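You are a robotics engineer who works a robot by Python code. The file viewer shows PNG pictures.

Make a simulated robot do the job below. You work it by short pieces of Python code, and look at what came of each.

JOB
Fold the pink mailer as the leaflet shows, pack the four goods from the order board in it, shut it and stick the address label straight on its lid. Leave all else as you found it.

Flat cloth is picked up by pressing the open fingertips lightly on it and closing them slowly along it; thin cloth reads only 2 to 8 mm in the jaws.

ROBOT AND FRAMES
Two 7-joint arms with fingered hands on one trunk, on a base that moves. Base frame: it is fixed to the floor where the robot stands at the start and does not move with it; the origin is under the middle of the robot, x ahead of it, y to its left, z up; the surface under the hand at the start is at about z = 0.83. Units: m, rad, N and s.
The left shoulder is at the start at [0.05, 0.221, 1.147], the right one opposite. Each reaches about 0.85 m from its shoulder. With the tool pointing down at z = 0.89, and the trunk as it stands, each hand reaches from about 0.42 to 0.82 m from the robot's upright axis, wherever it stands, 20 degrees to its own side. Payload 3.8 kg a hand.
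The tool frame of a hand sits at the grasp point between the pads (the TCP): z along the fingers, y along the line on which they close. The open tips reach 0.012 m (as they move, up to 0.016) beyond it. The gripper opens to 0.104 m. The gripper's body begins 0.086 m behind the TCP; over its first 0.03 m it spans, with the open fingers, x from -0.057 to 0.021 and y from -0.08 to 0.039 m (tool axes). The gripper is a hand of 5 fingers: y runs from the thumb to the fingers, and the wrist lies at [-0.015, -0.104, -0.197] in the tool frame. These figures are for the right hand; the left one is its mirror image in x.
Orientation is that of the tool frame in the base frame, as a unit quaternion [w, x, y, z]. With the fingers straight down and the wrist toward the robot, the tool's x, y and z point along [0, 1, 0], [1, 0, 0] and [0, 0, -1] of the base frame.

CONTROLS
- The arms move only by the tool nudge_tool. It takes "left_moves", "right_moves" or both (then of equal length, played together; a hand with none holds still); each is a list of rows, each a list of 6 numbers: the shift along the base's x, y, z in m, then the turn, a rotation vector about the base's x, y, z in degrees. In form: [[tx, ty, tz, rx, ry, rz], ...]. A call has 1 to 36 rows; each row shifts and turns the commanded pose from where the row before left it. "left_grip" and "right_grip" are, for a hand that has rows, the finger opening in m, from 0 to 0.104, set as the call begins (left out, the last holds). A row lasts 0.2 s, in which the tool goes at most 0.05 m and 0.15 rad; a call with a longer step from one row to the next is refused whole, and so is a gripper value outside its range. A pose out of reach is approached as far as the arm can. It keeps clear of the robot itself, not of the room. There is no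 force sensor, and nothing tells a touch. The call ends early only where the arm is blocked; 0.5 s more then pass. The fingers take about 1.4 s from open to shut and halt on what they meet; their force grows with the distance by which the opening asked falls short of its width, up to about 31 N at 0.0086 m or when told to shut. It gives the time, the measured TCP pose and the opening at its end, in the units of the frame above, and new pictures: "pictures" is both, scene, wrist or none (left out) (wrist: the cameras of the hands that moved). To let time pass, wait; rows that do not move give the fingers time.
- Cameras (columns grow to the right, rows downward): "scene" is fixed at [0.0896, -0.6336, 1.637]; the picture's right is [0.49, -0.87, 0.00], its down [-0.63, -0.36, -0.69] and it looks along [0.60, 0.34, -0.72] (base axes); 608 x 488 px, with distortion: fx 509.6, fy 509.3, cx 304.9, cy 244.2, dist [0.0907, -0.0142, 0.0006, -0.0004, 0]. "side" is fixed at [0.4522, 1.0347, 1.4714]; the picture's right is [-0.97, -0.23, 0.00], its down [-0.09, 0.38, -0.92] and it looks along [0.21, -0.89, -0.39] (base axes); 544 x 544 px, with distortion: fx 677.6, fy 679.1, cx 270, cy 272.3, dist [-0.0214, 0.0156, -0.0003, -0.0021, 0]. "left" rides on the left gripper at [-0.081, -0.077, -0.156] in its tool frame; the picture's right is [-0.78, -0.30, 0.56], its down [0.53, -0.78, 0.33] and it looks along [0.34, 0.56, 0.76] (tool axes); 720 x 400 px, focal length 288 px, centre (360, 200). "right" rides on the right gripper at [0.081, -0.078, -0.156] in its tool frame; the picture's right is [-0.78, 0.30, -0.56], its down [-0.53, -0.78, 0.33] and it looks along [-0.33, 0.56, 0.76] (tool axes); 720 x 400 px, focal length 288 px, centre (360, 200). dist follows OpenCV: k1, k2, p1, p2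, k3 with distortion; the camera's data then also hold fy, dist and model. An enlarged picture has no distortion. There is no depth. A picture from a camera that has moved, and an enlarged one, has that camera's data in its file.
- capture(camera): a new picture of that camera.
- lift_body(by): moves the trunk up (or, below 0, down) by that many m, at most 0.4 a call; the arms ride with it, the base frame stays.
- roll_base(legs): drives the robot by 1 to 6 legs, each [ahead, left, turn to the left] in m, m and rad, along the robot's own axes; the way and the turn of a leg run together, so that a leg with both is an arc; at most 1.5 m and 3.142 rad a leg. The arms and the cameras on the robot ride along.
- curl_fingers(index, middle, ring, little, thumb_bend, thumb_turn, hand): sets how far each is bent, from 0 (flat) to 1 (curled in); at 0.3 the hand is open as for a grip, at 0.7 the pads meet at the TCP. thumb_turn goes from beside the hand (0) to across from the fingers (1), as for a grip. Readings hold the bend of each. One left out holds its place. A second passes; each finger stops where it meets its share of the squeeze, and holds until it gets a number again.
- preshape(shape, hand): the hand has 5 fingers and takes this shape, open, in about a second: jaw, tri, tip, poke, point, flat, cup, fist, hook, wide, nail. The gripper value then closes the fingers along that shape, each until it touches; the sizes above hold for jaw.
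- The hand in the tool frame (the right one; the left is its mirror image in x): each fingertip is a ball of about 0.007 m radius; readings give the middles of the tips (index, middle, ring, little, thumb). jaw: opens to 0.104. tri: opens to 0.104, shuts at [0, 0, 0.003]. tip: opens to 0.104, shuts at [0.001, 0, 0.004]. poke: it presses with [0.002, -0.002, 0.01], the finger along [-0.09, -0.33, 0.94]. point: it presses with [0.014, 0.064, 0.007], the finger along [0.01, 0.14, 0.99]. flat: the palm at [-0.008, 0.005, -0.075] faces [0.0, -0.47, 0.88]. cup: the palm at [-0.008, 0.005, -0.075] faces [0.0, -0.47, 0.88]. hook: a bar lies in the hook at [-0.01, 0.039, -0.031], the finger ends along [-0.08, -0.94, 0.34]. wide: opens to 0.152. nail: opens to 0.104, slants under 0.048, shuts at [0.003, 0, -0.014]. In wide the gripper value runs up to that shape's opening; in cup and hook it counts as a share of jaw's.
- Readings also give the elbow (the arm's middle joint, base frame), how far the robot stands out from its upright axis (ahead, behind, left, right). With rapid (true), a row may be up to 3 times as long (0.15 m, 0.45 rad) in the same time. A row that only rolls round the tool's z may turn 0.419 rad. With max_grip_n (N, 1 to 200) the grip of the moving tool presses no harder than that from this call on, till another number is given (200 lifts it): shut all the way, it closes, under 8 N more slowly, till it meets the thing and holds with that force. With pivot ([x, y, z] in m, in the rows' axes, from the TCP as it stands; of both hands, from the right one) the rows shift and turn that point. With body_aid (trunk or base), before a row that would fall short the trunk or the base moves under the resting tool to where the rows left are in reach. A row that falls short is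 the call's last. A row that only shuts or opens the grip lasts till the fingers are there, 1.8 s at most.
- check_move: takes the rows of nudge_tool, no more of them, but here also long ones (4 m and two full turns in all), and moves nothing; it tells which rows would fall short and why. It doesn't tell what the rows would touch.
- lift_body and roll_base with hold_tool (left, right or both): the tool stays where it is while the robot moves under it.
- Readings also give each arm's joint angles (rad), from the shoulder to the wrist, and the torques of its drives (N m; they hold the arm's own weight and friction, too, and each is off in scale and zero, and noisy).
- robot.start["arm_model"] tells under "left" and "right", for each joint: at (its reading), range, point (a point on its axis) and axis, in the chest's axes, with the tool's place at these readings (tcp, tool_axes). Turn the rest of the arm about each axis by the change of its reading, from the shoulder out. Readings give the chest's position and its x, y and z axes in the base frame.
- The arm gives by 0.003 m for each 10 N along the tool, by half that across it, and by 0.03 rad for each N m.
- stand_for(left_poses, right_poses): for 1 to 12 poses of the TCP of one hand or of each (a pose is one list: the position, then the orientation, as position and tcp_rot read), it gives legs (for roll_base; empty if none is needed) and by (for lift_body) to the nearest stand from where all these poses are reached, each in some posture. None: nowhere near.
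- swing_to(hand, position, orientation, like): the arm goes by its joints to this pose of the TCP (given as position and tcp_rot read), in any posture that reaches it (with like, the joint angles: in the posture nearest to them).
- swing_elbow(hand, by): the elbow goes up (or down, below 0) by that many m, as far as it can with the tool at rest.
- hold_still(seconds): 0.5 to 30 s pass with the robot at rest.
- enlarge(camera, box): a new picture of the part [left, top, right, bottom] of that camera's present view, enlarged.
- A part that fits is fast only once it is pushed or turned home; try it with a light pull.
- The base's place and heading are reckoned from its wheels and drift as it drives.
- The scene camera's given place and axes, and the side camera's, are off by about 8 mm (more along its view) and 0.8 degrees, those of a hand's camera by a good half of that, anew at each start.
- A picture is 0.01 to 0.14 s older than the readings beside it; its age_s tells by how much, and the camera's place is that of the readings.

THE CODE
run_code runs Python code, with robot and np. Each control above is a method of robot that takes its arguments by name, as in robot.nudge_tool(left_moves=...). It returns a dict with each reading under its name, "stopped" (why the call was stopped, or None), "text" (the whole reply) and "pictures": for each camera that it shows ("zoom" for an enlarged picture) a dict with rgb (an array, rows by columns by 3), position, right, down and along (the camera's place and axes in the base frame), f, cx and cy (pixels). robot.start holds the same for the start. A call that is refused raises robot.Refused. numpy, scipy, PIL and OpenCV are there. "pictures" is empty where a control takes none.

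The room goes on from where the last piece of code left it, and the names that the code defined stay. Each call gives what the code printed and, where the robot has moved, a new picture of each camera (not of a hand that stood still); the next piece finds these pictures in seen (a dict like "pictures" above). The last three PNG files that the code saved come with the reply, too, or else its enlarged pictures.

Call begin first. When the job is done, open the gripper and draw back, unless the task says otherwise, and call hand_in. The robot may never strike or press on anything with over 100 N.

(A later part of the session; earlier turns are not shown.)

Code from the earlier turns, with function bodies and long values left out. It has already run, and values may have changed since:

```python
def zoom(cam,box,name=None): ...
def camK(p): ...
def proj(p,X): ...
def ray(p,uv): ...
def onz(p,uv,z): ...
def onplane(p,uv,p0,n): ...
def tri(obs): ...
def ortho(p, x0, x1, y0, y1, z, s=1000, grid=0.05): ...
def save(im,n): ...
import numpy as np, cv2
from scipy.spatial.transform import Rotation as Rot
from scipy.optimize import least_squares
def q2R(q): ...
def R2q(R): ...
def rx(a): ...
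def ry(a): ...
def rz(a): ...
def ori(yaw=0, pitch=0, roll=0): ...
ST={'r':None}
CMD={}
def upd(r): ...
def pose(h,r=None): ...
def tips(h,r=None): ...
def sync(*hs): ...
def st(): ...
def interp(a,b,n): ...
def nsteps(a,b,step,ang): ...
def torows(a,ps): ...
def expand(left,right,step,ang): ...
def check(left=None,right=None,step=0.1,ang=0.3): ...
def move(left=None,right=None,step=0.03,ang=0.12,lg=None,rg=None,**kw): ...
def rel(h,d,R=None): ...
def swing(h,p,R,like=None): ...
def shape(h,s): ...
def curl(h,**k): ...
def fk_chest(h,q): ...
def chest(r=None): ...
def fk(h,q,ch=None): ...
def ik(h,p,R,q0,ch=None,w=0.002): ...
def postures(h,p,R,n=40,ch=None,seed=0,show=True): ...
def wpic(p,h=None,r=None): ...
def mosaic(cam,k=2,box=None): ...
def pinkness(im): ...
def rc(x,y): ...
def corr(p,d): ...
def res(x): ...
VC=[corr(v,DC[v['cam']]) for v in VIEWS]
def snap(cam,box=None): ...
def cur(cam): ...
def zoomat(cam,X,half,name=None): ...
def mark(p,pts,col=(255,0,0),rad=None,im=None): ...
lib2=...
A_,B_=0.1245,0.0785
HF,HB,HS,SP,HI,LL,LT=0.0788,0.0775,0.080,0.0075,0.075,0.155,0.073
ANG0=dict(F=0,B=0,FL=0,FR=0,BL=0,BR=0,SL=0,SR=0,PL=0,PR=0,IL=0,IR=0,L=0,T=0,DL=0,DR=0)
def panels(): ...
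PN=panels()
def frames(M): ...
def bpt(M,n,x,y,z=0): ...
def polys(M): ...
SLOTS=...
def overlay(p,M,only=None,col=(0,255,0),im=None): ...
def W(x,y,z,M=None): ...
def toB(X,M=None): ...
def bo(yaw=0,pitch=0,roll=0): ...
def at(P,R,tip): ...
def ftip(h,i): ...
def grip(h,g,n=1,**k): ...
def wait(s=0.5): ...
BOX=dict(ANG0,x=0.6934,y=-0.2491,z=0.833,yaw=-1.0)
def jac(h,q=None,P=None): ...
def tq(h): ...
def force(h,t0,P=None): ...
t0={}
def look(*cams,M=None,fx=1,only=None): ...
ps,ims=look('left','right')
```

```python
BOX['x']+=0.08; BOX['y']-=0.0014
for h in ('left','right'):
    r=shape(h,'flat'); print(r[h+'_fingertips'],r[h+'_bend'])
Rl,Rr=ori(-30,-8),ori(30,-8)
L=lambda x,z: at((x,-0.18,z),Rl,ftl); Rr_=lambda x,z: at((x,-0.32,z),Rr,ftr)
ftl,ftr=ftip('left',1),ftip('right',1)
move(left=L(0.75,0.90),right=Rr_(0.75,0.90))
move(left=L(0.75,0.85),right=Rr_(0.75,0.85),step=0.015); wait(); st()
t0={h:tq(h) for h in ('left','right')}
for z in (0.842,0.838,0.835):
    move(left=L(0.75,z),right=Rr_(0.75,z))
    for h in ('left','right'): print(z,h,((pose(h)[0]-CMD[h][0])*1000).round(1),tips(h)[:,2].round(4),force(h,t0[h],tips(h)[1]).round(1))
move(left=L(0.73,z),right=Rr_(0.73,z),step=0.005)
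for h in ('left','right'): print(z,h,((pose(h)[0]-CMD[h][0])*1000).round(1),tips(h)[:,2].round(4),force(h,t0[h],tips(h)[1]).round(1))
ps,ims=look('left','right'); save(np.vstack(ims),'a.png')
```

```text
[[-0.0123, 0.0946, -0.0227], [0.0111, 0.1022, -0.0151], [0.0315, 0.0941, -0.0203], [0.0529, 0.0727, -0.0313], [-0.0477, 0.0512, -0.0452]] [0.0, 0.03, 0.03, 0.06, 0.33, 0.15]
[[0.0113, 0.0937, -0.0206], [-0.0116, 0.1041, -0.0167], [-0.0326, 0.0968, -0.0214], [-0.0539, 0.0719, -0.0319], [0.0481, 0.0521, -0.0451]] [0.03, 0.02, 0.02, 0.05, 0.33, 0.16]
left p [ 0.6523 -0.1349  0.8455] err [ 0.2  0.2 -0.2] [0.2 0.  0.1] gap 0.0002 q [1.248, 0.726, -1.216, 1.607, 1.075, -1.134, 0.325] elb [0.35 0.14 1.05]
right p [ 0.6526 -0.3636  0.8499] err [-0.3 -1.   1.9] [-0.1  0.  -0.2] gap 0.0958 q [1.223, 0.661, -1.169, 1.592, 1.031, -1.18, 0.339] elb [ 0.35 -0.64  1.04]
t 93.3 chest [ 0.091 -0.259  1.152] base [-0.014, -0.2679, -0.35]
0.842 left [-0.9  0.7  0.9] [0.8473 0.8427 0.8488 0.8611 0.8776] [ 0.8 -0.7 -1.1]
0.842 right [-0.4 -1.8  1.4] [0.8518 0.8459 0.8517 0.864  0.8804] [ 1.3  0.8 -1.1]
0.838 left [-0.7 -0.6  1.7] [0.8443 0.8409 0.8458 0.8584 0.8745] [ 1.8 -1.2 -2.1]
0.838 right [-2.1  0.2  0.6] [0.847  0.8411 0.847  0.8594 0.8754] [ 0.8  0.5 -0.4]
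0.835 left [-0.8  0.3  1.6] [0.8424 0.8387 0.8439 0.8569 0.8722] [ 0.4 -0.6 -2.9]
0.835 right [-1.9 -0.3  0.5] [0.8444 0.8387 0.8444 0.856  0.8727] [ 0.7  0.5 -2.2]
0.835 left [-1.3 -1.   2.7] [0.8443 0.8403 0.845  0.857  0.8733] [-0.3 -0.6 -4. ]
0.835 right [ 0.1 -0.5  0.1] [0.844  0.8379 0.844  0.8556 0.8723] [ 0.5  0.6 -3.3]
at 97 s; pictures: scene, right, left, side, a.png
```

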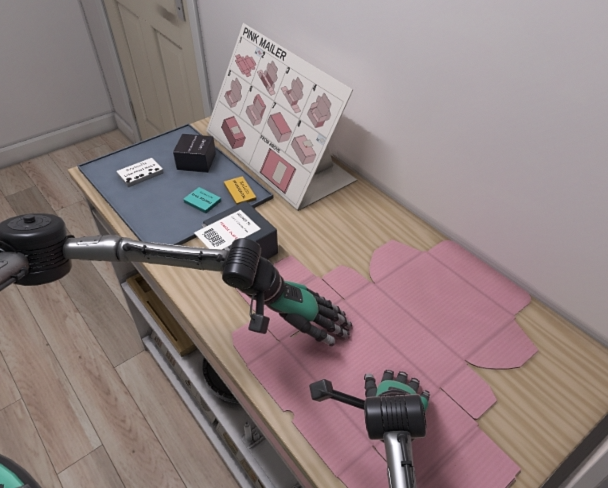

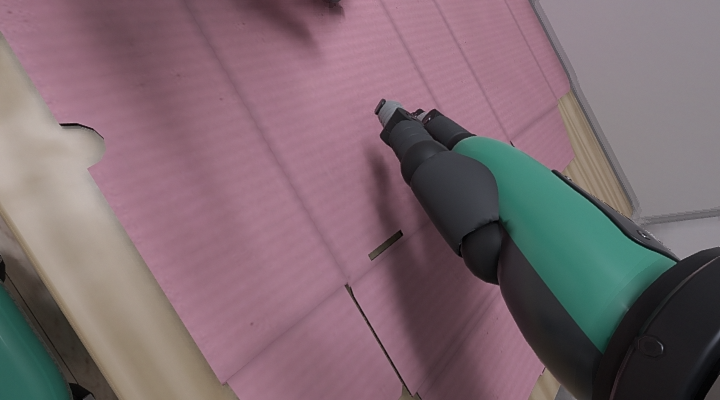

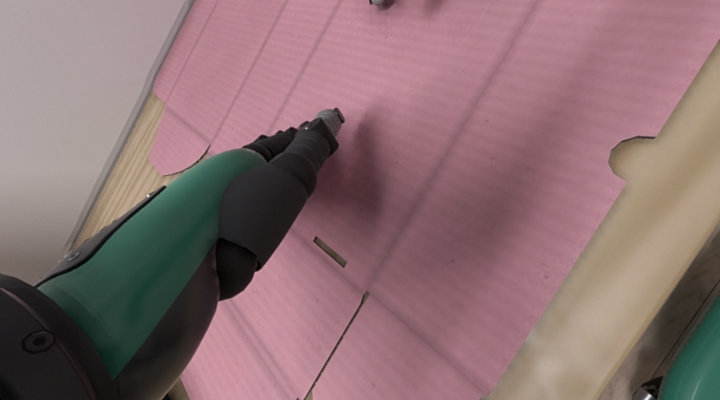

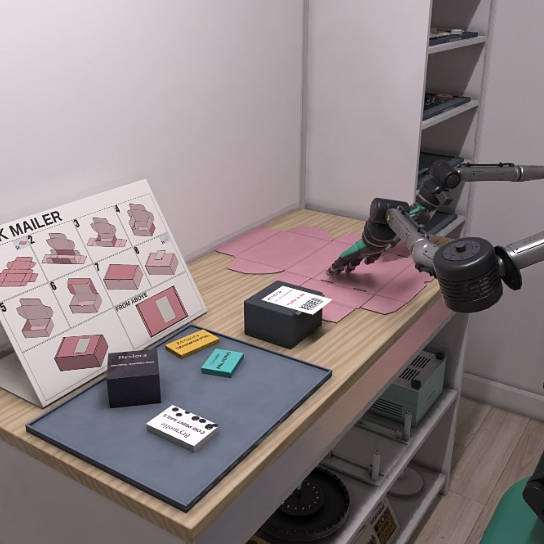

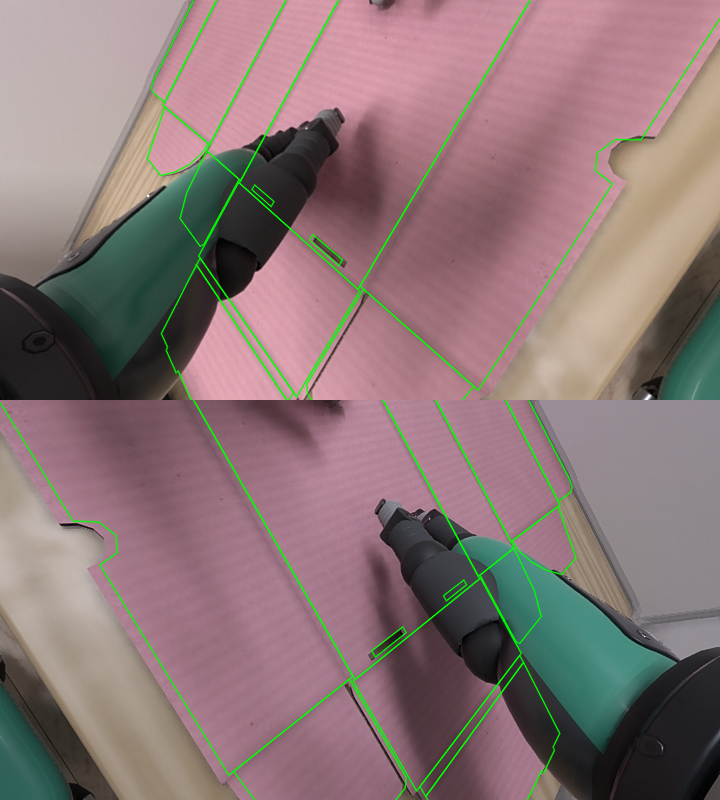

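```python
z=0.829
move(left=L(0.73,z),right=Rr_(0.73,z),step=0.004)
for h in ('left','right'): print(z,h,((pose(h)[0]-CMD[h][0])*1000).round(1),tips(h)[:3].round(4).tolist(),force(h,t0[h],tips(h)[1]).round(1))
move(left=L(0.70,z),right=Rr_(0.70,z),step=0.004)
for h in ('left','right'): print(z,h,((pose(h)[0]-CMD[h][0])*1000).round(1),tips(h)[:3].round(4).tolist(),force(h,t0[h],tips(h)[1]).round(1))
ps,ims=look('left','right'); save(np.vstack(ims),'a.png')
```

```text
0.829 left [-1.1 -0.8  3.7] [[0.7087, -0.1931, 0.8377], [0.7309, -0.1804, 0.8368], [0.7345, -0.1566, 0.8411]] [ 2.3 -2.4 -8.1]
0.829 right [-0.1  0.2  3.5] [[0.7126, -0.3047, 0.8426], [0.7331, -0.3181, 0.8383], [0.7363, -0.3419, 0.8428]] [ 3.8  2.5 -7.6]
0.829 left [1.5 0.2 5.1] [[0.6832, -0.1939, 0.8438], [0.7027, -0.1803, 0.8389], [0.7071, -0.1554, 0.8434]] [-2.5 -0.3 -7.6]
0.829 right [2.2 0.5 3.3] [[0.6846, -0.3045, 0.8432], [0.7048, -0.3178, 0.8376], [0.7084, -0.3415, 0.8435]] [-0.4  0.7 -8.1]
at 100 s; pictures: scene, right, left, side, a.png
```

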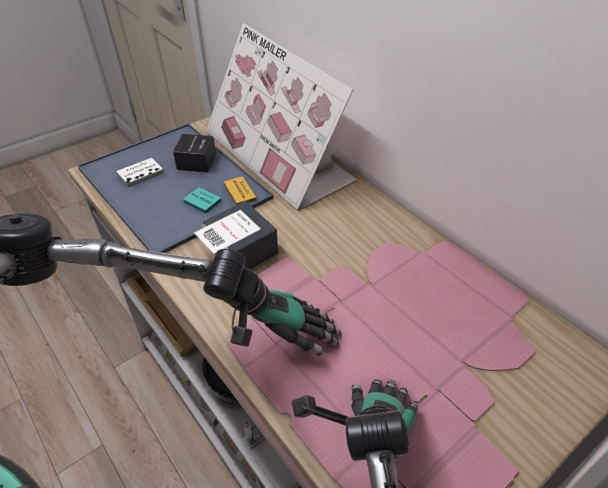

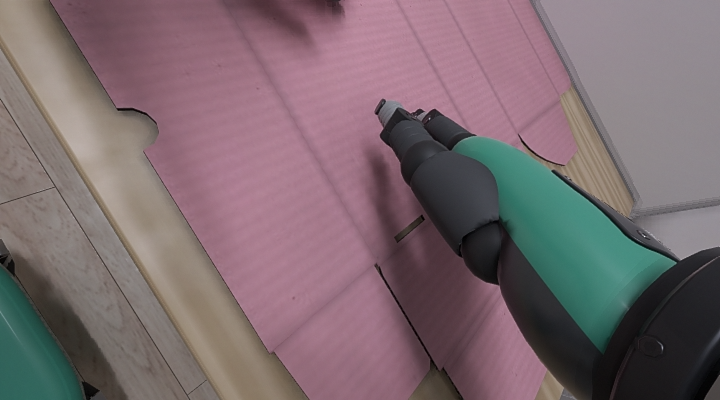

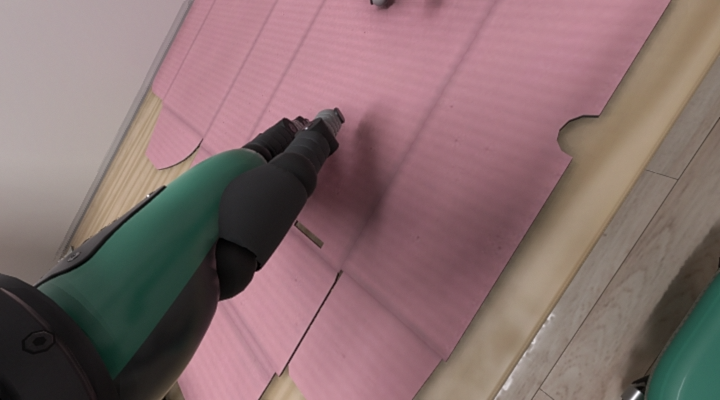

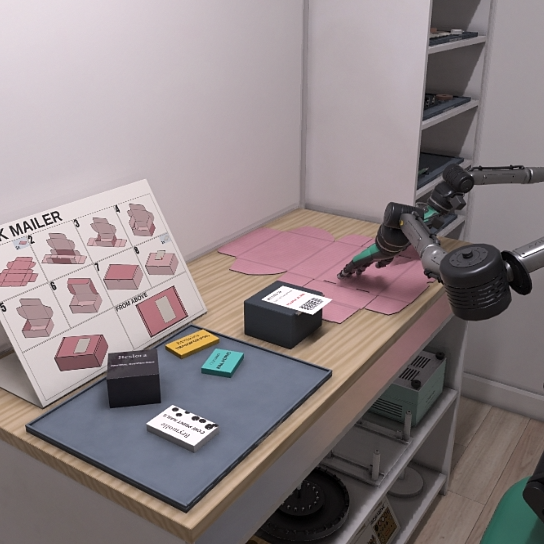

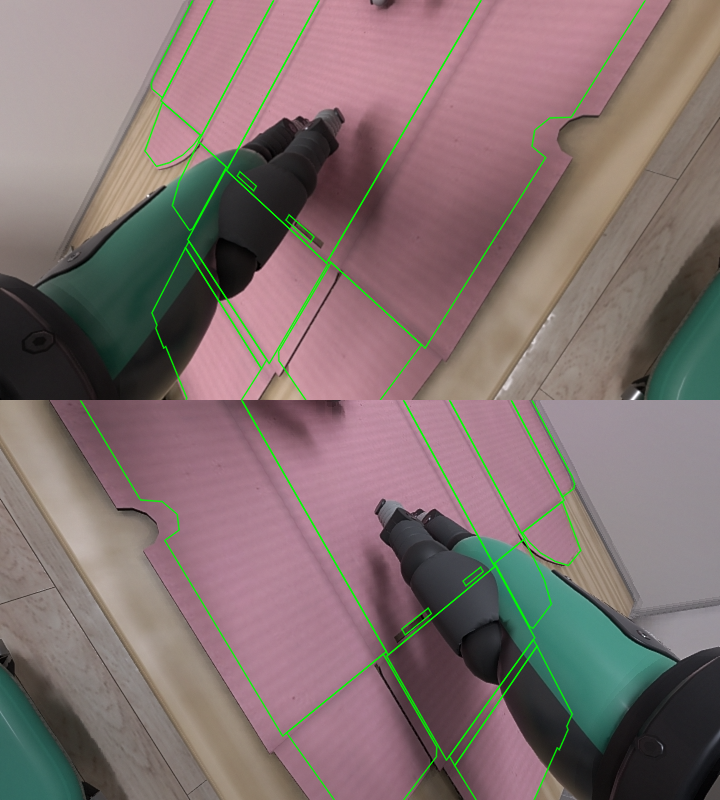

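```python
lib3=r'''
from scipy.ndimage import map_coordinates
def visible(M,p,X,own):
    c=np.array(p['position']); Fr=frames(M); vis=np.ones(len(X),bool)
    for n,(R,t) in Fr.items():
        cl=(c-t)@R; Xl=(X-t)@R; den=cl[2]-Xl[:,2]
        with np.errstate(all='ignore'): s=cl[2]/den
        H=cl+(Xl-cl)*s[:,None]; d=np.linalg.norm(Xl-cl,axis=1)
        cand=np.where((s>0)&((1-s)*d>0.006)&(own!=n))[0]
        poly=np.array(PN[n][3],np.float32)*1000
        for i in cand:
            if cv2.pointPolygonTest(poly,(float(H[i,0]*1000),float(H[i,1]*1000)),False)>0: vis[i]=False
    return vis
def samples(names,ds=0.006):
    o=[]
    for n in names:
        par,p0,d,poly=PN[n]; poly=np.array(poly)
        hinges=[(np.array(q[1]),np.array(q[2])) for m,q in PN.items() if q[0]==n or (m==n and q[0])]
        ps=[poly] if n!='base' else [np.array(s) for s in SLOTS]
        for pl in ps:
            for a,b in zip(pl,np.roll(pl,-1,0)):
                if any(abs((a-h)@dd)<1e-5 and abs((b-h)@dd)<1e-5 for h,dd in hinges): continue
                l=np.linalg.norm(b-a); k=max(1,int(l/ds))
                for j in range(k): o.append((n,a+(b-a)*(j+0.5)/k,(b-a)/l))
    return o
def sam3d(M,S):
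    Fr=frames(M)
    return np.array([Fr[n][0][:,:2]@a+Fr[n][1] for n,a,t in S]),np.array([Fr[n][0][:,:2]@t for n,a,t in S])
def refine(ps,M,free,names,rng=(0.012,0.006,0.003),verbose=True):
    M=dict(M); S=samples(names); own=np.array([s[0] for s in S])
    ims=[]
    for p in ps:
        f=cv2.GaussianBlur(p['rgb'].astype(np.float32),(0,0),0.9); s=f.sum(2)+20
        ims.append((np.clip((f[...,0]*0.35+f[...,2]*0.65-f[...,1])/s*3/0.2,-0.2,1),np.log(s),(f[...,0]>f[...,1]*1.12)&(s>180)))
    sc=np.array([0.001 if k in('x','y','z') else 1.0 for k in free])
    for R_ in rng:
        X,T=sam3d(M,S); O=[]
        for p,(pk,lg,isp) in zip(ps,ims):
            uv=proj(p,X); tt=proj(p,X+T*0.001)-uv; nn=np.stack([-tt[:,1],tt[:,0]],1); nn/=np.linalg.norm(nn,axis=1)[:,None]+1e-9
            H,Wd=pk.shape; ok=visible(M,p,X,own)&(uv[:,0]>3)&(uv[:,0]<Wd-4)&(uv[:,1]>3)&(uv[:,1]<H-4)
            ppm=p['f']/np.maximum((X-p['position'])@p['along'],0.02); I=[];U=[]
            for i in np.where(ok)[0]:
                m=max(R_*ppm[i],2.5); s=np.arange(-m,m+0.01,0.5); c=uv[i]+s[:,None]*nn[i]; cc=[c[:,1],c[:,0]]
                a=map_coordinates(pk,cc,order=1,mode='nearest'); b=map_coordinates(lg,cc,order=1,mode='nearest')
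                g=(np.abs(np.gradient(a))+1.0*np.abs(np.gradient(b)))*(1-0.4*(s/m)**2); j=np.argmax(g)
                lo,hi=max(j-6,0),min(j+6,len(s)-1)
                if g[j]>0.015 and 0<j<len(s)-1 and max(a[lo],a[hi])>0.5 and min(b[lo],b[hi])>np.log(170): I.append(i);U.append(c[j])
            if I: O.append((p,np.array(I),np.array(U),nn[I],ppm[I]))
        def f(v):
            Q=dict(M); Q.update({k:M[k]+d*s for k,d,s in zip(free,v,sc)}); X,_=sam3d(Q,S)
            return np.concatenate([((proj(p,X[I])-U)*n).sum(1)/ppm/0.001 for p,I,U,n,ppm in O]+[v*0.01])
        s=least_squares(f,np.zeros(len(free)),loss='cauchy',f_scale=max(R_*1000/5,0.7),diff_step=None,max_nfev=25)
        M.update({k:float(M[k]+d*c) for k,d,c in zip(free,s.x,sc)})
    if verbose: print({k:round(M[k],4 if k in('x','y','z') else 1) for k in free},'n',len(s.fun),'med',np.median(np.abs(s.fun)).round(2))
    return M
def fitpts(obs,M,free):
    M=dict(M); sc=np.array([0.001 if k in('x','y','z') else 1.0 for k in free])
    def f(v):
        Q=dict(M); Q.update({k:M[k]+d*s for k,d,s in zip(free,v,sc)})
        return np.concatenate([proj(p,bpt(Q,n,*xy))-uv for p,n,xy,uv in obs]+[v*0.002])
    s=least_squares(f,np.zeros(len(free))); M.update({k:float(M[k]+d*c) for k,d,c in zip(free,s.x,sc)})
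    print({k:round(M[k],4 if k in('x','y','z') else 1) for k in free},s.fun[:2*len(obs)].round(1)); return M
'''
open('lib3.py','w').write(lib3); exec(lib3)
move(left=rel('left',(0,0,0.02)),right=rel('right',(0,0,0.02)),step=0.01)
move(left=((0.64,-0.08,0.98),ori(-20)),right=((0.64,-0.42,0.98),ori(20)))
for h in ('left','right'): shape(h,'nail')
move(left=rel('left',(0,0,0)),right=rel('right',(0,0,0)),lg=0.045,rg=0.045); wait(1)
ps,_=look('left','right'); BOX['x']-=0.01
BOX=refine(ps,BOX,['x','y','yaw'],list(PN))
save(np.vstack([overlay(p,BOX) for p in ps]),'a.png')
print(ST['r']['left_fingertips'],ST['r']['right_fingertips'])
```

```text
{'x': 0.6812, 'y': -0.2487, 'yaw': -0.4} n 633 med 0.65
[[-0.001, 0.0297, -0.0144], [0.0091, -0.0043, -0.0471], [0.0254, -0.0074, -0.0552], [0.0364, -0.0093, -0.062], [-0.001, -0.0301, -0.0141]] [[0.0009, 0.0287, -0.0139], [-0.0092, -0.0038, -0.0467], [-0.0251, -0.0077, -0.055], [-0.0372, -0.0077, -0.0617], [-0.0003, -0.0299, -0.0145]]
at 109 s; pictures: scene, right, left, side, a.png
```

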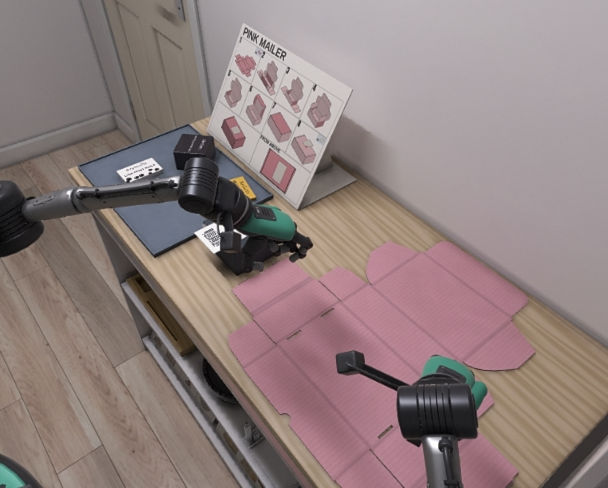

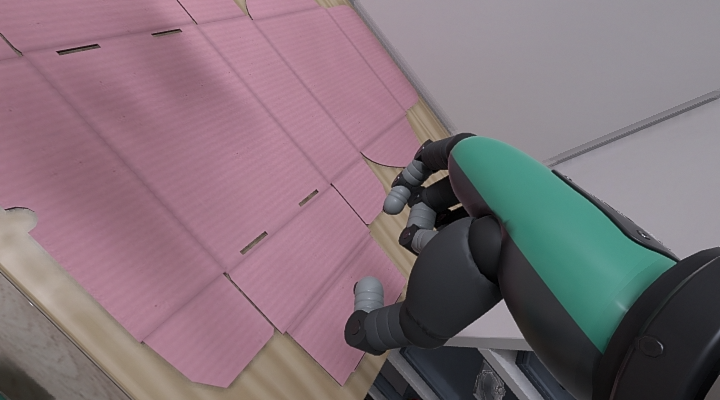

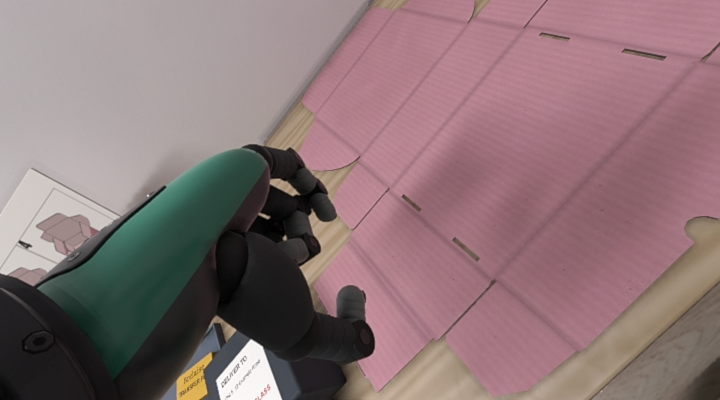

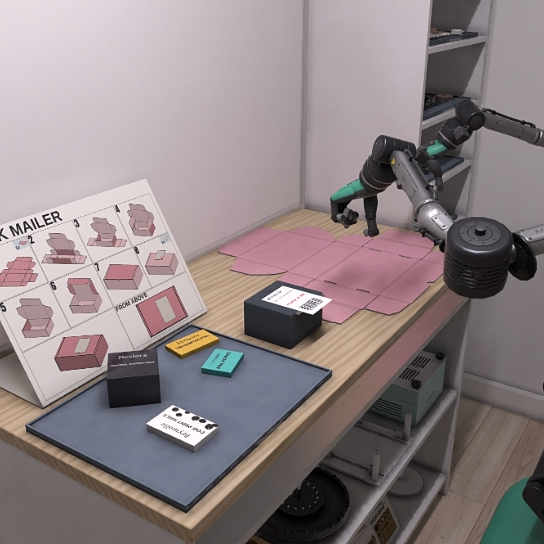

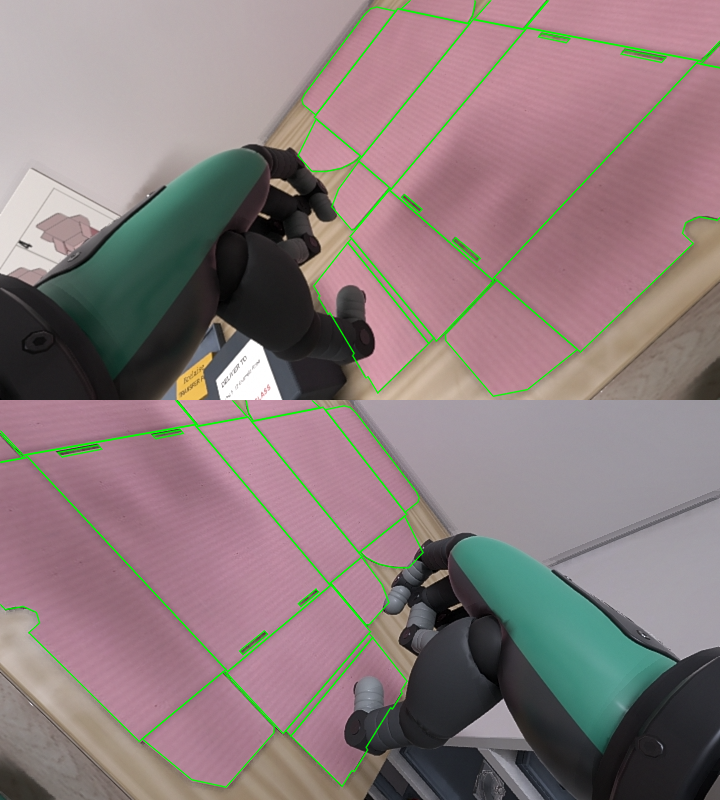

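```python
Rl,Rr=bo(-5,-6),bo(5,-6); ftl,ftr=ftip('left',0),ftip('right',0)
L=lambda x,z: at(W(x,0.228,z),Rl,ftl); R_=lambda x,z: at(W(x,-0.228,z),Rr,ftr)
move(left=L(0.094,0.12),right=R_(0.094,0.12))
move(left=L(0.094,0.025),right=R_(0.094,0.025),step=0.02); wait(); st()
t0={h:tq(h) for h in ('left','right')}
def rep(i=0,hs=('left','right')):
    for h in hs: print(h,'err',((pose(h)[0]-CMD[h][0])*1000).round(1),'tip',(toB(tips(h)[i])*1000).round(1),'F',force(h,t0[h],tips(h)[i]).round(1))
for z in (0.012,0.009,0.006,0.004):
    move(left=L(0.094,z),right=R_(0.094,z)); print(z); rep()
a=zoomat('left',tips('left')[0],90); b=zoomat('right',tips('right')[0],90); save(np.vstack([a['rgb'],b['rgb']]),'a.png')
zoomat('scene',tips('left')[0],40,'b.png')
```

```text
left p [ 0.7475 -0.0175  0.848 ] err [ 1.5 -0.   1.2] [-0.1 -0.4  0.2] gap 0.0442 q [1.297, 0.689, -1.155, 1.216, 1.016, -1.084, 0.419] elb [0.36 0.13 1.06]
right p [ 0.7428 -0.4809  0.8478] err [-0.9 -0.2  0.6] [ 0.2  0.1 -0.1] gap 0.045 q [1.262, 0.648, -1.103, 1.243, 0.944, -1.131, 0.464] elb [ 0.36 -0.64  1.05]
t 112.4 chest [ 0.092 -0.257  1.151] base [-0.014, -0.2679, -0.35]
0.012
left err [ 0.5 -0.4  0.7] tip [ 94.5 227.7  12.8] F [ 0.  -0.5 -0.1]
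right err [ 0.1 -0.1  0.6] tip [  94.7 -228.4   12.2] F [-1.5 -0.3  1.7]
0.009
left err [ 2.1 -0.7  0.8] tip [ 96.1 227.4   9.9] F [ 0.2 -0.9 -0.6]
right err [ 1.8 -0.9  1.6] tip [  96.4 -229.2   10.2] F [ 0.1  0.4 -0. ]
0.006
left err [-0.1 -0.1 -0.3] tip [ 93.9 228.    5.8] F [ 1.  -0.5 -1.2]
right err [-0.1  0.   0.1] tip [  94.5 -228.3    5.8] F [-0.   0.1 -0. ]
0.004
left err [ 0.7 -0.   0.8] tip [ 94.7 228.1   4.9] F [ 0.9 -0.6 -1.2]
right err [ 0.6 -0.3  0.7] tip [  94.9 -228.2    4.9] F [-0.2  0.3 -0.3]
at 115 s; pictures: scene, right, left, side, a.png, b.png
```

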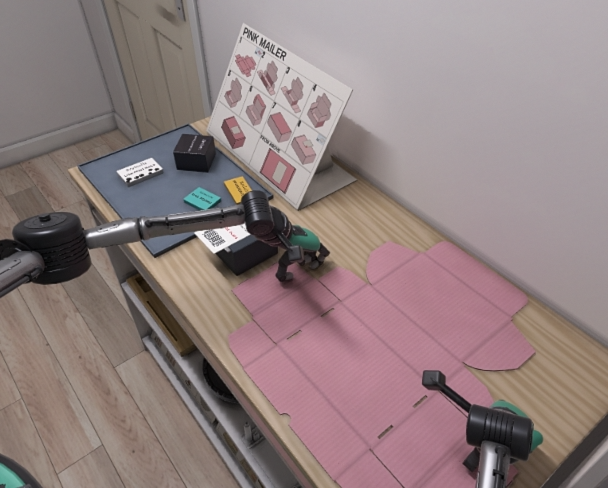

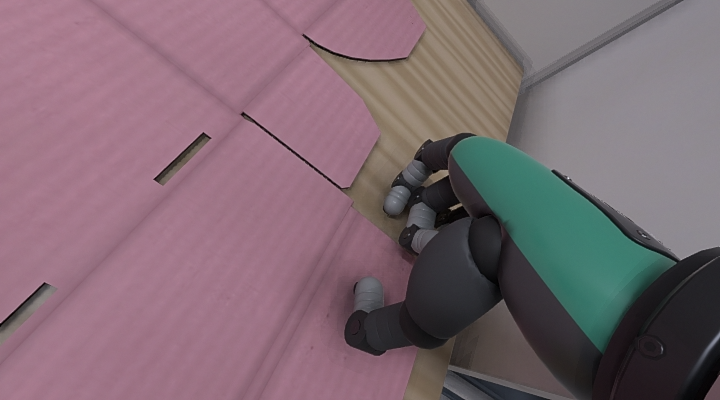

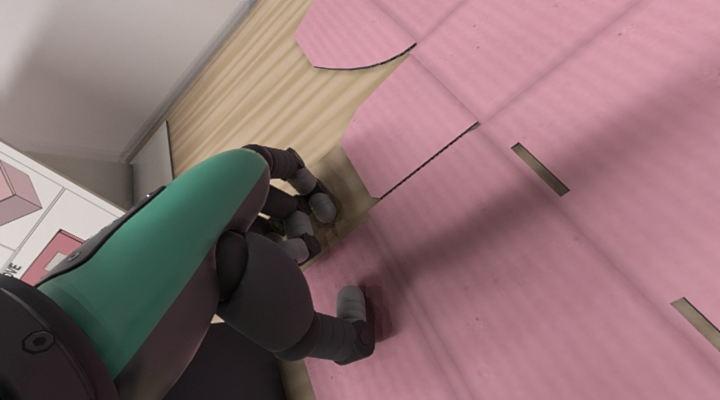

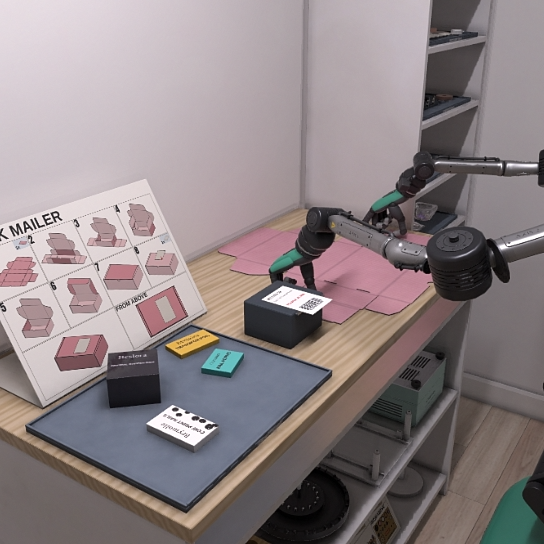

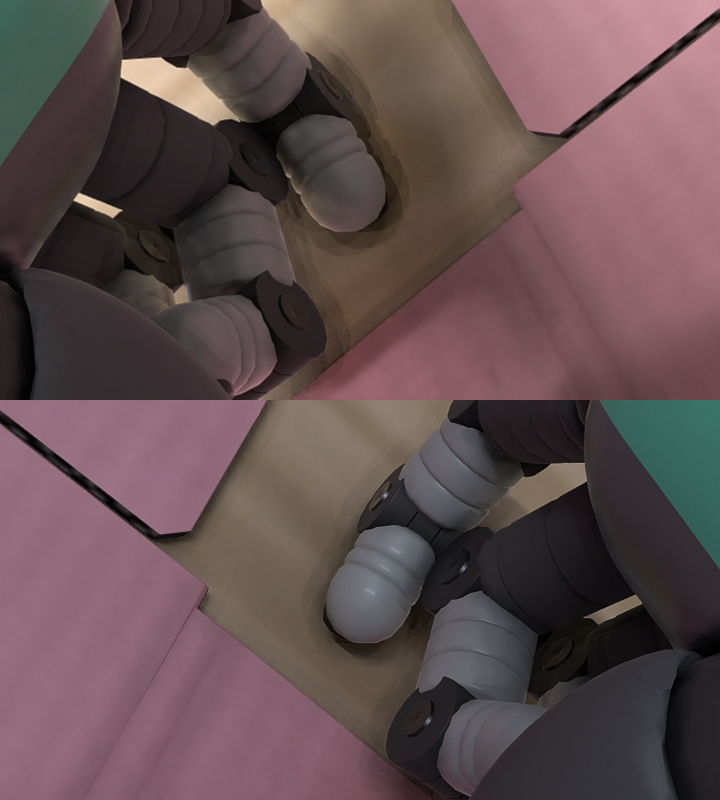

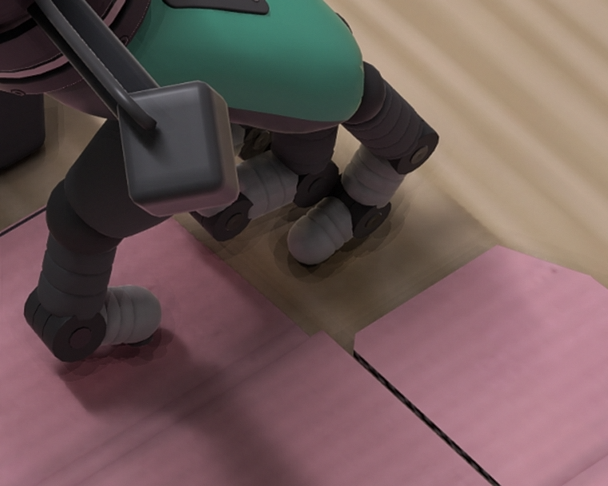

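```python
for z in (0.002,0.0005):
    move(left=L(0.094,z),right=R_(0.094,z)); print(z); rep()
move(left=L(0.06,z),right=R_(0.06,z),step=0.004); rep()
a=zoomat('left',tips('left')[0],90); b=zoomat('right',tips('right')[0],90); save(np.vstack([a['rgb'],b['rgb']]),'a.png')
zoomat('scene',tips('left')[0],40,'b.png')
```

```text
0.002
left err [ 1.3 -1.1  2.6] tip [ 95.3 227.1   4.8] F [ 0.2 -1.7 -3.4]
right err [ 0.1 -0.5  2.4] tip [  94.4 -228.5    4.6] F [-0.3 -0.2 -1.8]
0.0005
left err [ 1.5 -1.   3.6] tip [ 96.2 226.7   5.3] F [-0.4 -1.1 -5.6]
right err [-0.1  0.2  3. ] tip [  94.8 -227.7    3.2] F [-0.5  0.6 -4.3]
left err [ 3.1 -0.2  4.3] tip [ 63.1 228.    4.1] F [-2.1 -0.1 -4.6]
right err [1.9 0.6 4.2] tip [  61.9 -227.2    4.9] F [-2.3 -0.2 -5.8]
at 118 s; pictures: scene, right, left, side, a.png, b.png
```

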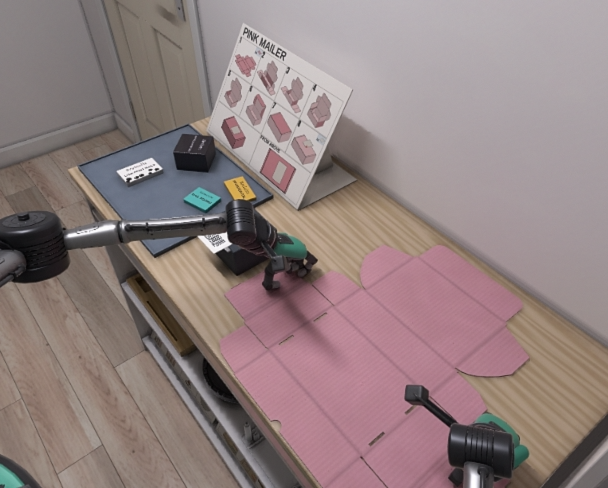

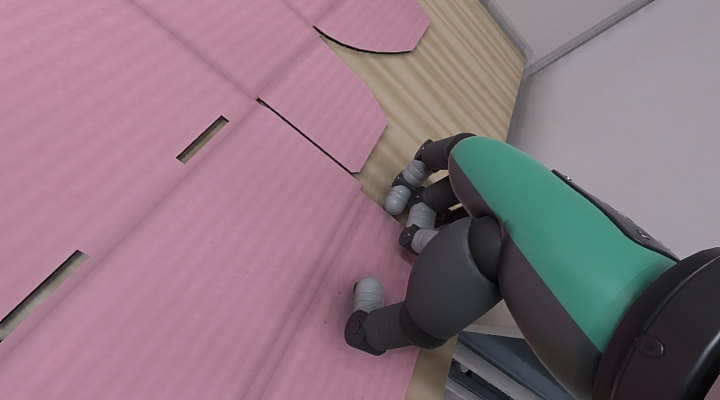

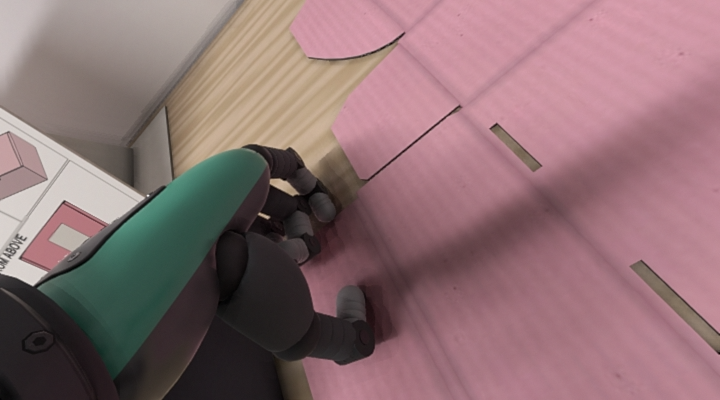

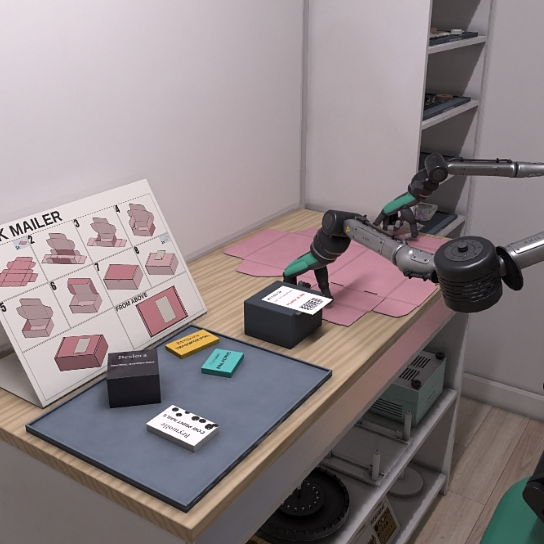

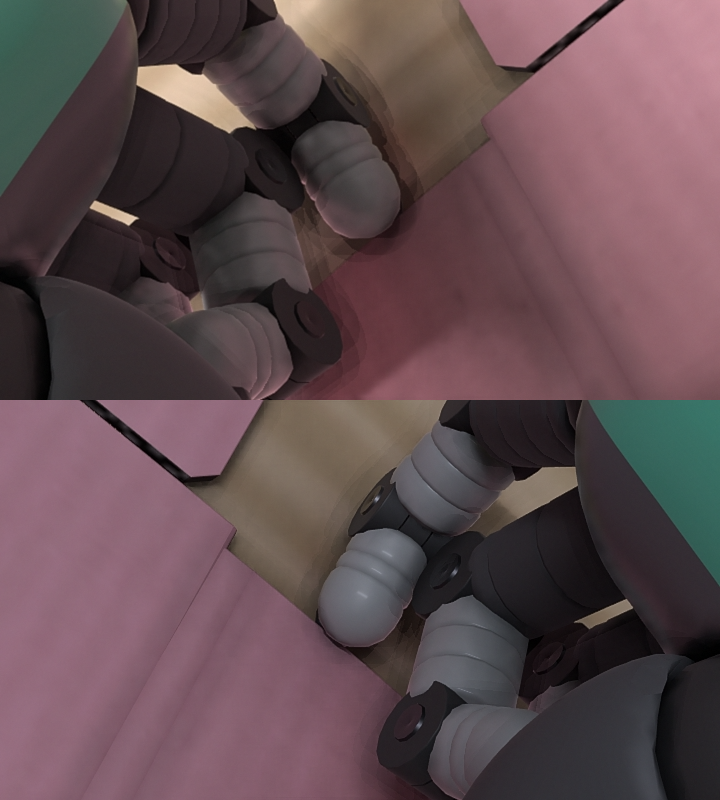

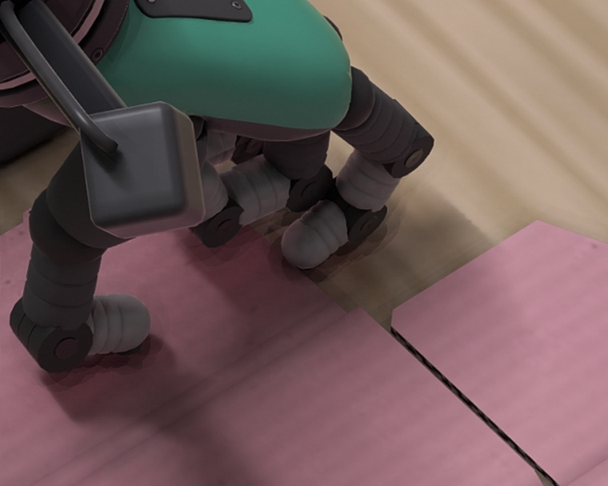

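```python
move(left=L(0.06,0.002),right=R_(0.06,0.002))
move(left=L(0.010,0.002),right=R_(0.010,0.002),step=0.005); rep()
move(left=[L(0.02,0.004),L(0.02,0.02)],right=[R_(0.02,0.004),R_(0.02,0.02)],step=0.008)
move(left=[L(0.02,0.12),((0.58,-0.08,0.98),ori(-25))],right=[R_(0.02,0.12),((0.58,-0.42,0.98),ori(25))]); wait()
BOX['x']-=0.069
ps,_=look('left','right')
BOX=refine(ps,BOX,['x','y','yaw'],list(PN))
save(np.vstack([overlay(p,BOX) for p in ps]),'a.png')
```

```text
left err [ 1.5 -0.7  2.3] tip [ 11.6 228.    3.9] F [-1.3  0.4 -4. ]
right err [ 0.4 -2.4  2.2] tip [  12.  -230.1    4.3] F [-0.7 -0.8 -4.5]
{'x': 0.6134, 'y': -0.2481, 'yaw': -0.8} n 629 med 0.58
at 125 s; pictures: scene, right, left, side, a.png
```

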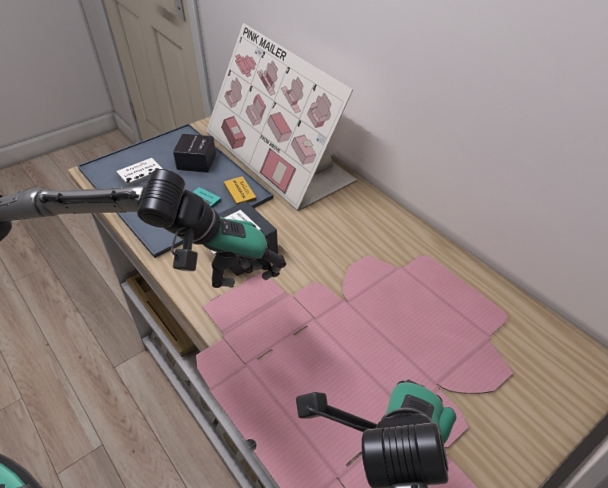

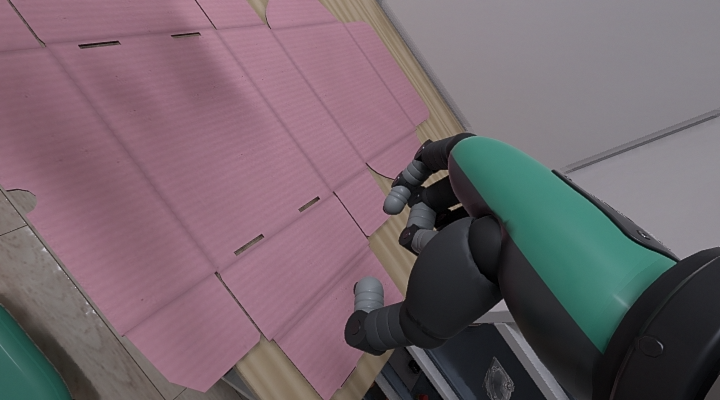

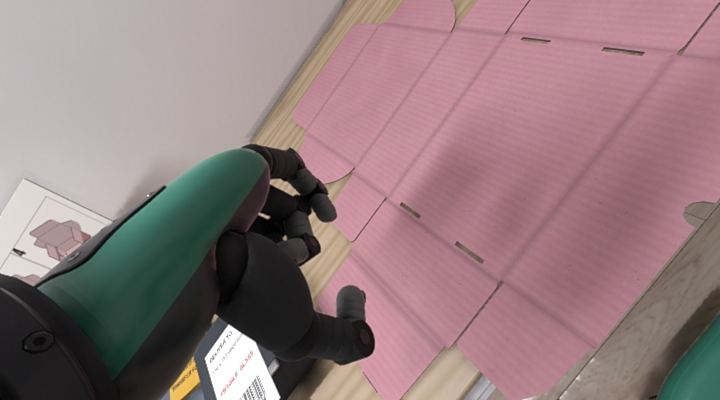

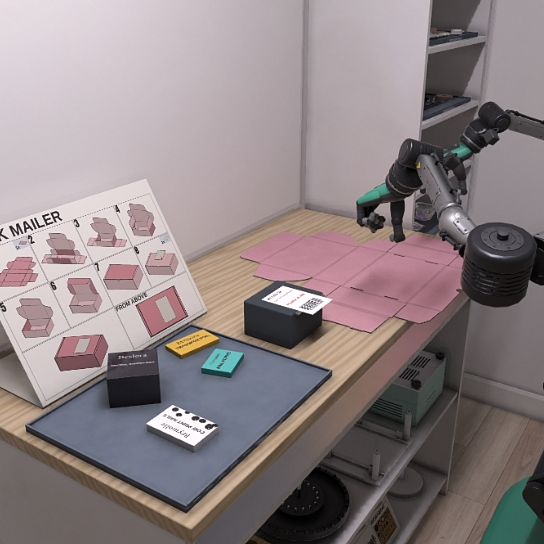

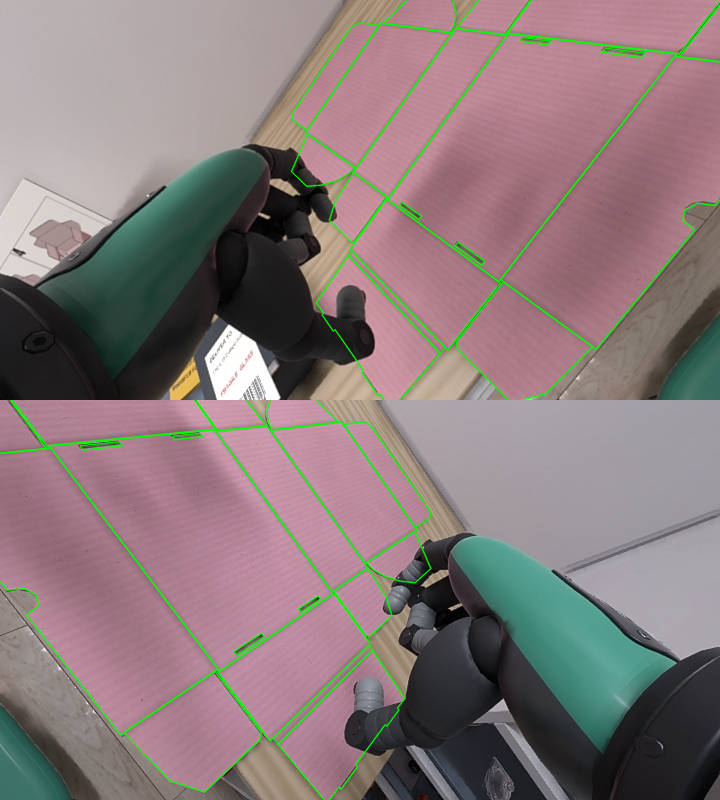

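```python
for h in ('left','right'): shape(h,'jaw')
move(left=rel('left',(0,0,0)),right=rel('right',(0,0,0)),lg=0.08,rg=0.104); wait(0.6)
def Mw(**k): return dict(BOX,**k)
ft=ftip('right',4)
def fw(th,r=0.066,y=-0.03,off=-0.010,pitch=None):
    pitch=np.interp(th,[0,90,130],[55,22,8]) if pitch is None else pitch
    return at(bpt(Mw(F=th),'F',-B_-r,y,off),bo(15,pitch),ft)
check(right=[fw(0,0.11,off=0.06),fw(0,0.11,off=-0.025),fw(0,off=-0.02)]+[fw(t) for t in (0,30,60,90,120)])
check(left=[(W(0.012,0.068,0.1),bo(-80)),(W(0.012,0.068,0.005),bo(-80))])
q=ST['r']['right_joint angles']
for P in [fw(0,0.11,off=0.06),fw(0,0.11,off=-0.025)]+[fw(t) for t in (0,30,60,90,120)]:
    q,e=ik('right',*P,q); print(q.round(2),round(e,4),fk('right',q)[2][[3,5]].round(2).tolist())
```

```text
right hand would fall short: row 2, 3, 4, 5, 6, 7 (row 2: joint 4 at its end (1 is at the shoulder); short by 0.017 m and 0.087 rad; another posture of the arm reaches the last pose; with body_aid the robot looks for a place from which the rows are in reach)
right fingertips at the last pose, as now bent (base frame): [[0.543, -0.458, 0.919], [0.544, -0.475, 0.918], [0.543, -0.491, 0.921], [0.534, -0.506, 0.94], [0.43, -0.452, 0.897]]
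every row is in reach
left fingertips at the last pose, as now bent (base frame): [[0.513, -0.429, 0.835], [0.529, -0.432, 0.835], [0.546, -0.436, 0.839], [0.56, -0.44, 0.854], [0.536, -0.337, 0.836]]
[ 0.84  0.77 -1.68  2.48 -0.99 -1.47  1.51] 0.0035 [[0.27, -0.66, 0.97], [0.24, -0.33, 0.97]]
[ 0.77  0.75 -1.78  2.26 -1.14 -1.43  1.71] 0.0 [[0.26, -0.66, 0.95], [0.24, -0.34, 0.89]]
[ 0.85  0.76 -1.7   2.24 -1.02 -1.35  1.71] 0.0 [[0.28, -0.66, 0.97], [0.29, -0.34, 0.9]]
[ 0.95  0.77 -1.59  2.36 -0.61 -1.35  1.53] 0.0 [[0.3, -0.66, 0.99], [0.31, -0.33, 0.97]]
[ 1.08  0.73 -1.44  2.35 -0.16 -1.36  1.38] 0.0 [[0.32, -0.65, 1.01], [0.35, -0.33, 1.03]]
[ 1.18  0.67 -1.33  2.2   0.22 -1.34  1.24] 0.0 [[0.35, -0.64, 1.03], [0.41, -0.32, 1.07]]
[ 1.25  0.58 -1.28  1.97  0.49 -1.31  1.09] 0.0 [[0.37, -0.62, 1.04], [0.48, -0.31, 1.08]]
at 129 s; pictures: scene, right, left, side
```

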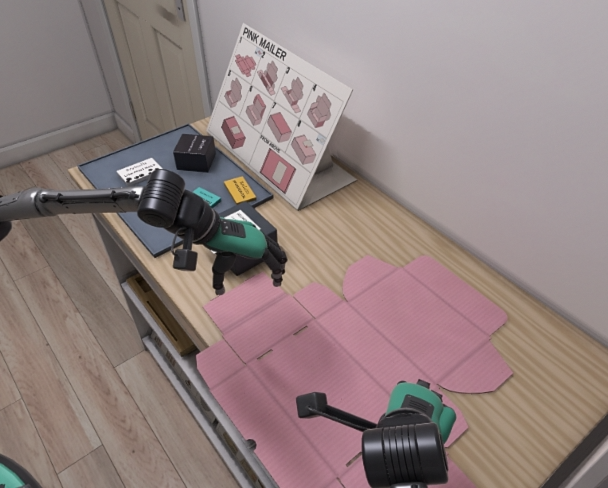

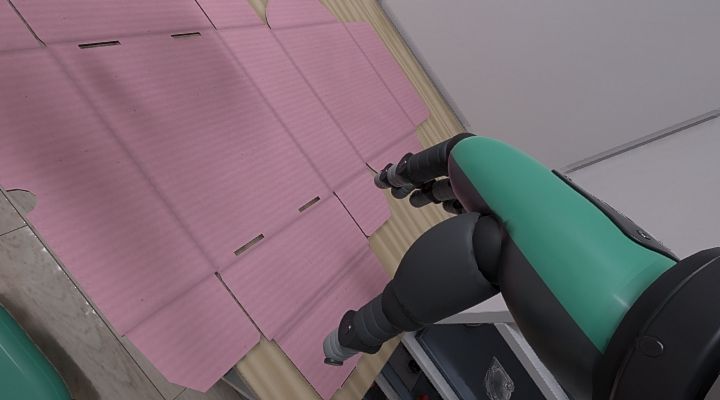

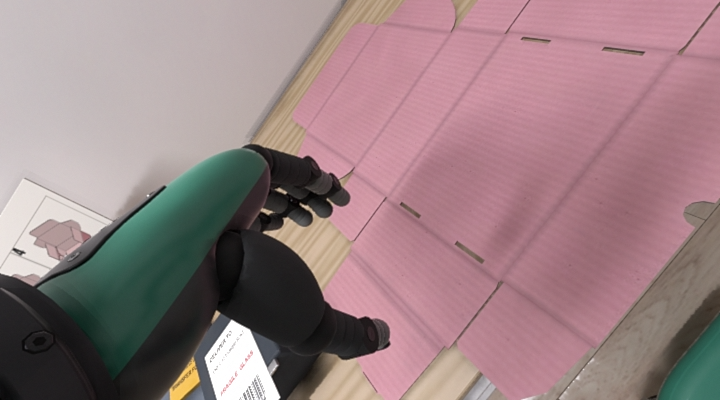

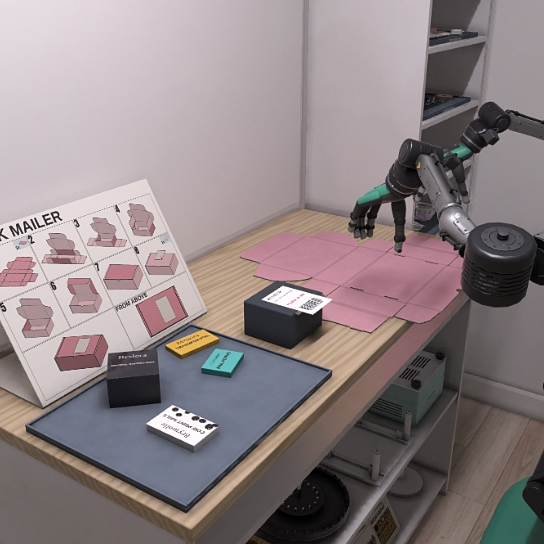

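```python
pathR=[fw(0,0.05,off=0.045,pitch=25),fw(0,0.102,off=0.012,pitch=42),fw(0,0.105,off=-0.025,pitch=52),fw(0,off=-0.022)]
r=check(right=pathR)
if 'fall short' not in r['text']:
    move(right=pathR[:3],step=0.025)
    move(left=[(W(0.012,0.068,0.1),bo(-80)),(W(0.012,0.068,0.02),bo(-80))]); wait()
    t0={h:tq(h) for h in ('left','right')}
    move(left=(W(0.012,0.068,0.004),bo(-80)),step=0.005); rep(1,['left']); print((toB(tips('left'))*1000).round(1))
    move(right=pathR[3],step=0.01); st()
```

```text
every row is in reach
right fingertips at the last pose, as now bent (base frame): [[0.412, -0.421, 0.907], [0.413, -0.438, 0.908], [0.409, -0.454, 0.91], [0.389, -0.468, 0.919], [0.345, -0.42, 0.812]]
left err [ 1.7 -1.4  7.4] tip [33.  22.9  9.2] F [  1.2  -2.2 -10.8]
[[ 15.8  19.6   7.6]
 [ 33.   22.9   9.2]
 [ 49.2  23.6  11.9]
 [ 65.7  26.4  26.6]
 [  5.5 113.6   7.9]]
left p [ 0.6276 -0.1809  0.8456] err [ 1.3 -0.6  8.6] [-0.2 -0.2  0.1] gap 0.0797 q [1.194, 0.635, -1.119, 1.433, 1.595, -1.148, -0.801] elb [0.36 0.11 1.03]
right p [ 0.4963 -0.2689  0.8624] err [-2.5 -0.6  1.3] [ 0.2  0.3 -0.1] gap 0.1009 q [0.735, 0.759, -1.614, 2.217, -1.066, -1.292, 1.703] elb [ 0.26 -0.66  0.95]
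t 138.8 chest [ 0.089 -0.258  1.154] base [-0.014, -0.2679, -0.35]
at 139 s; pictures: scene, right, left, side
```

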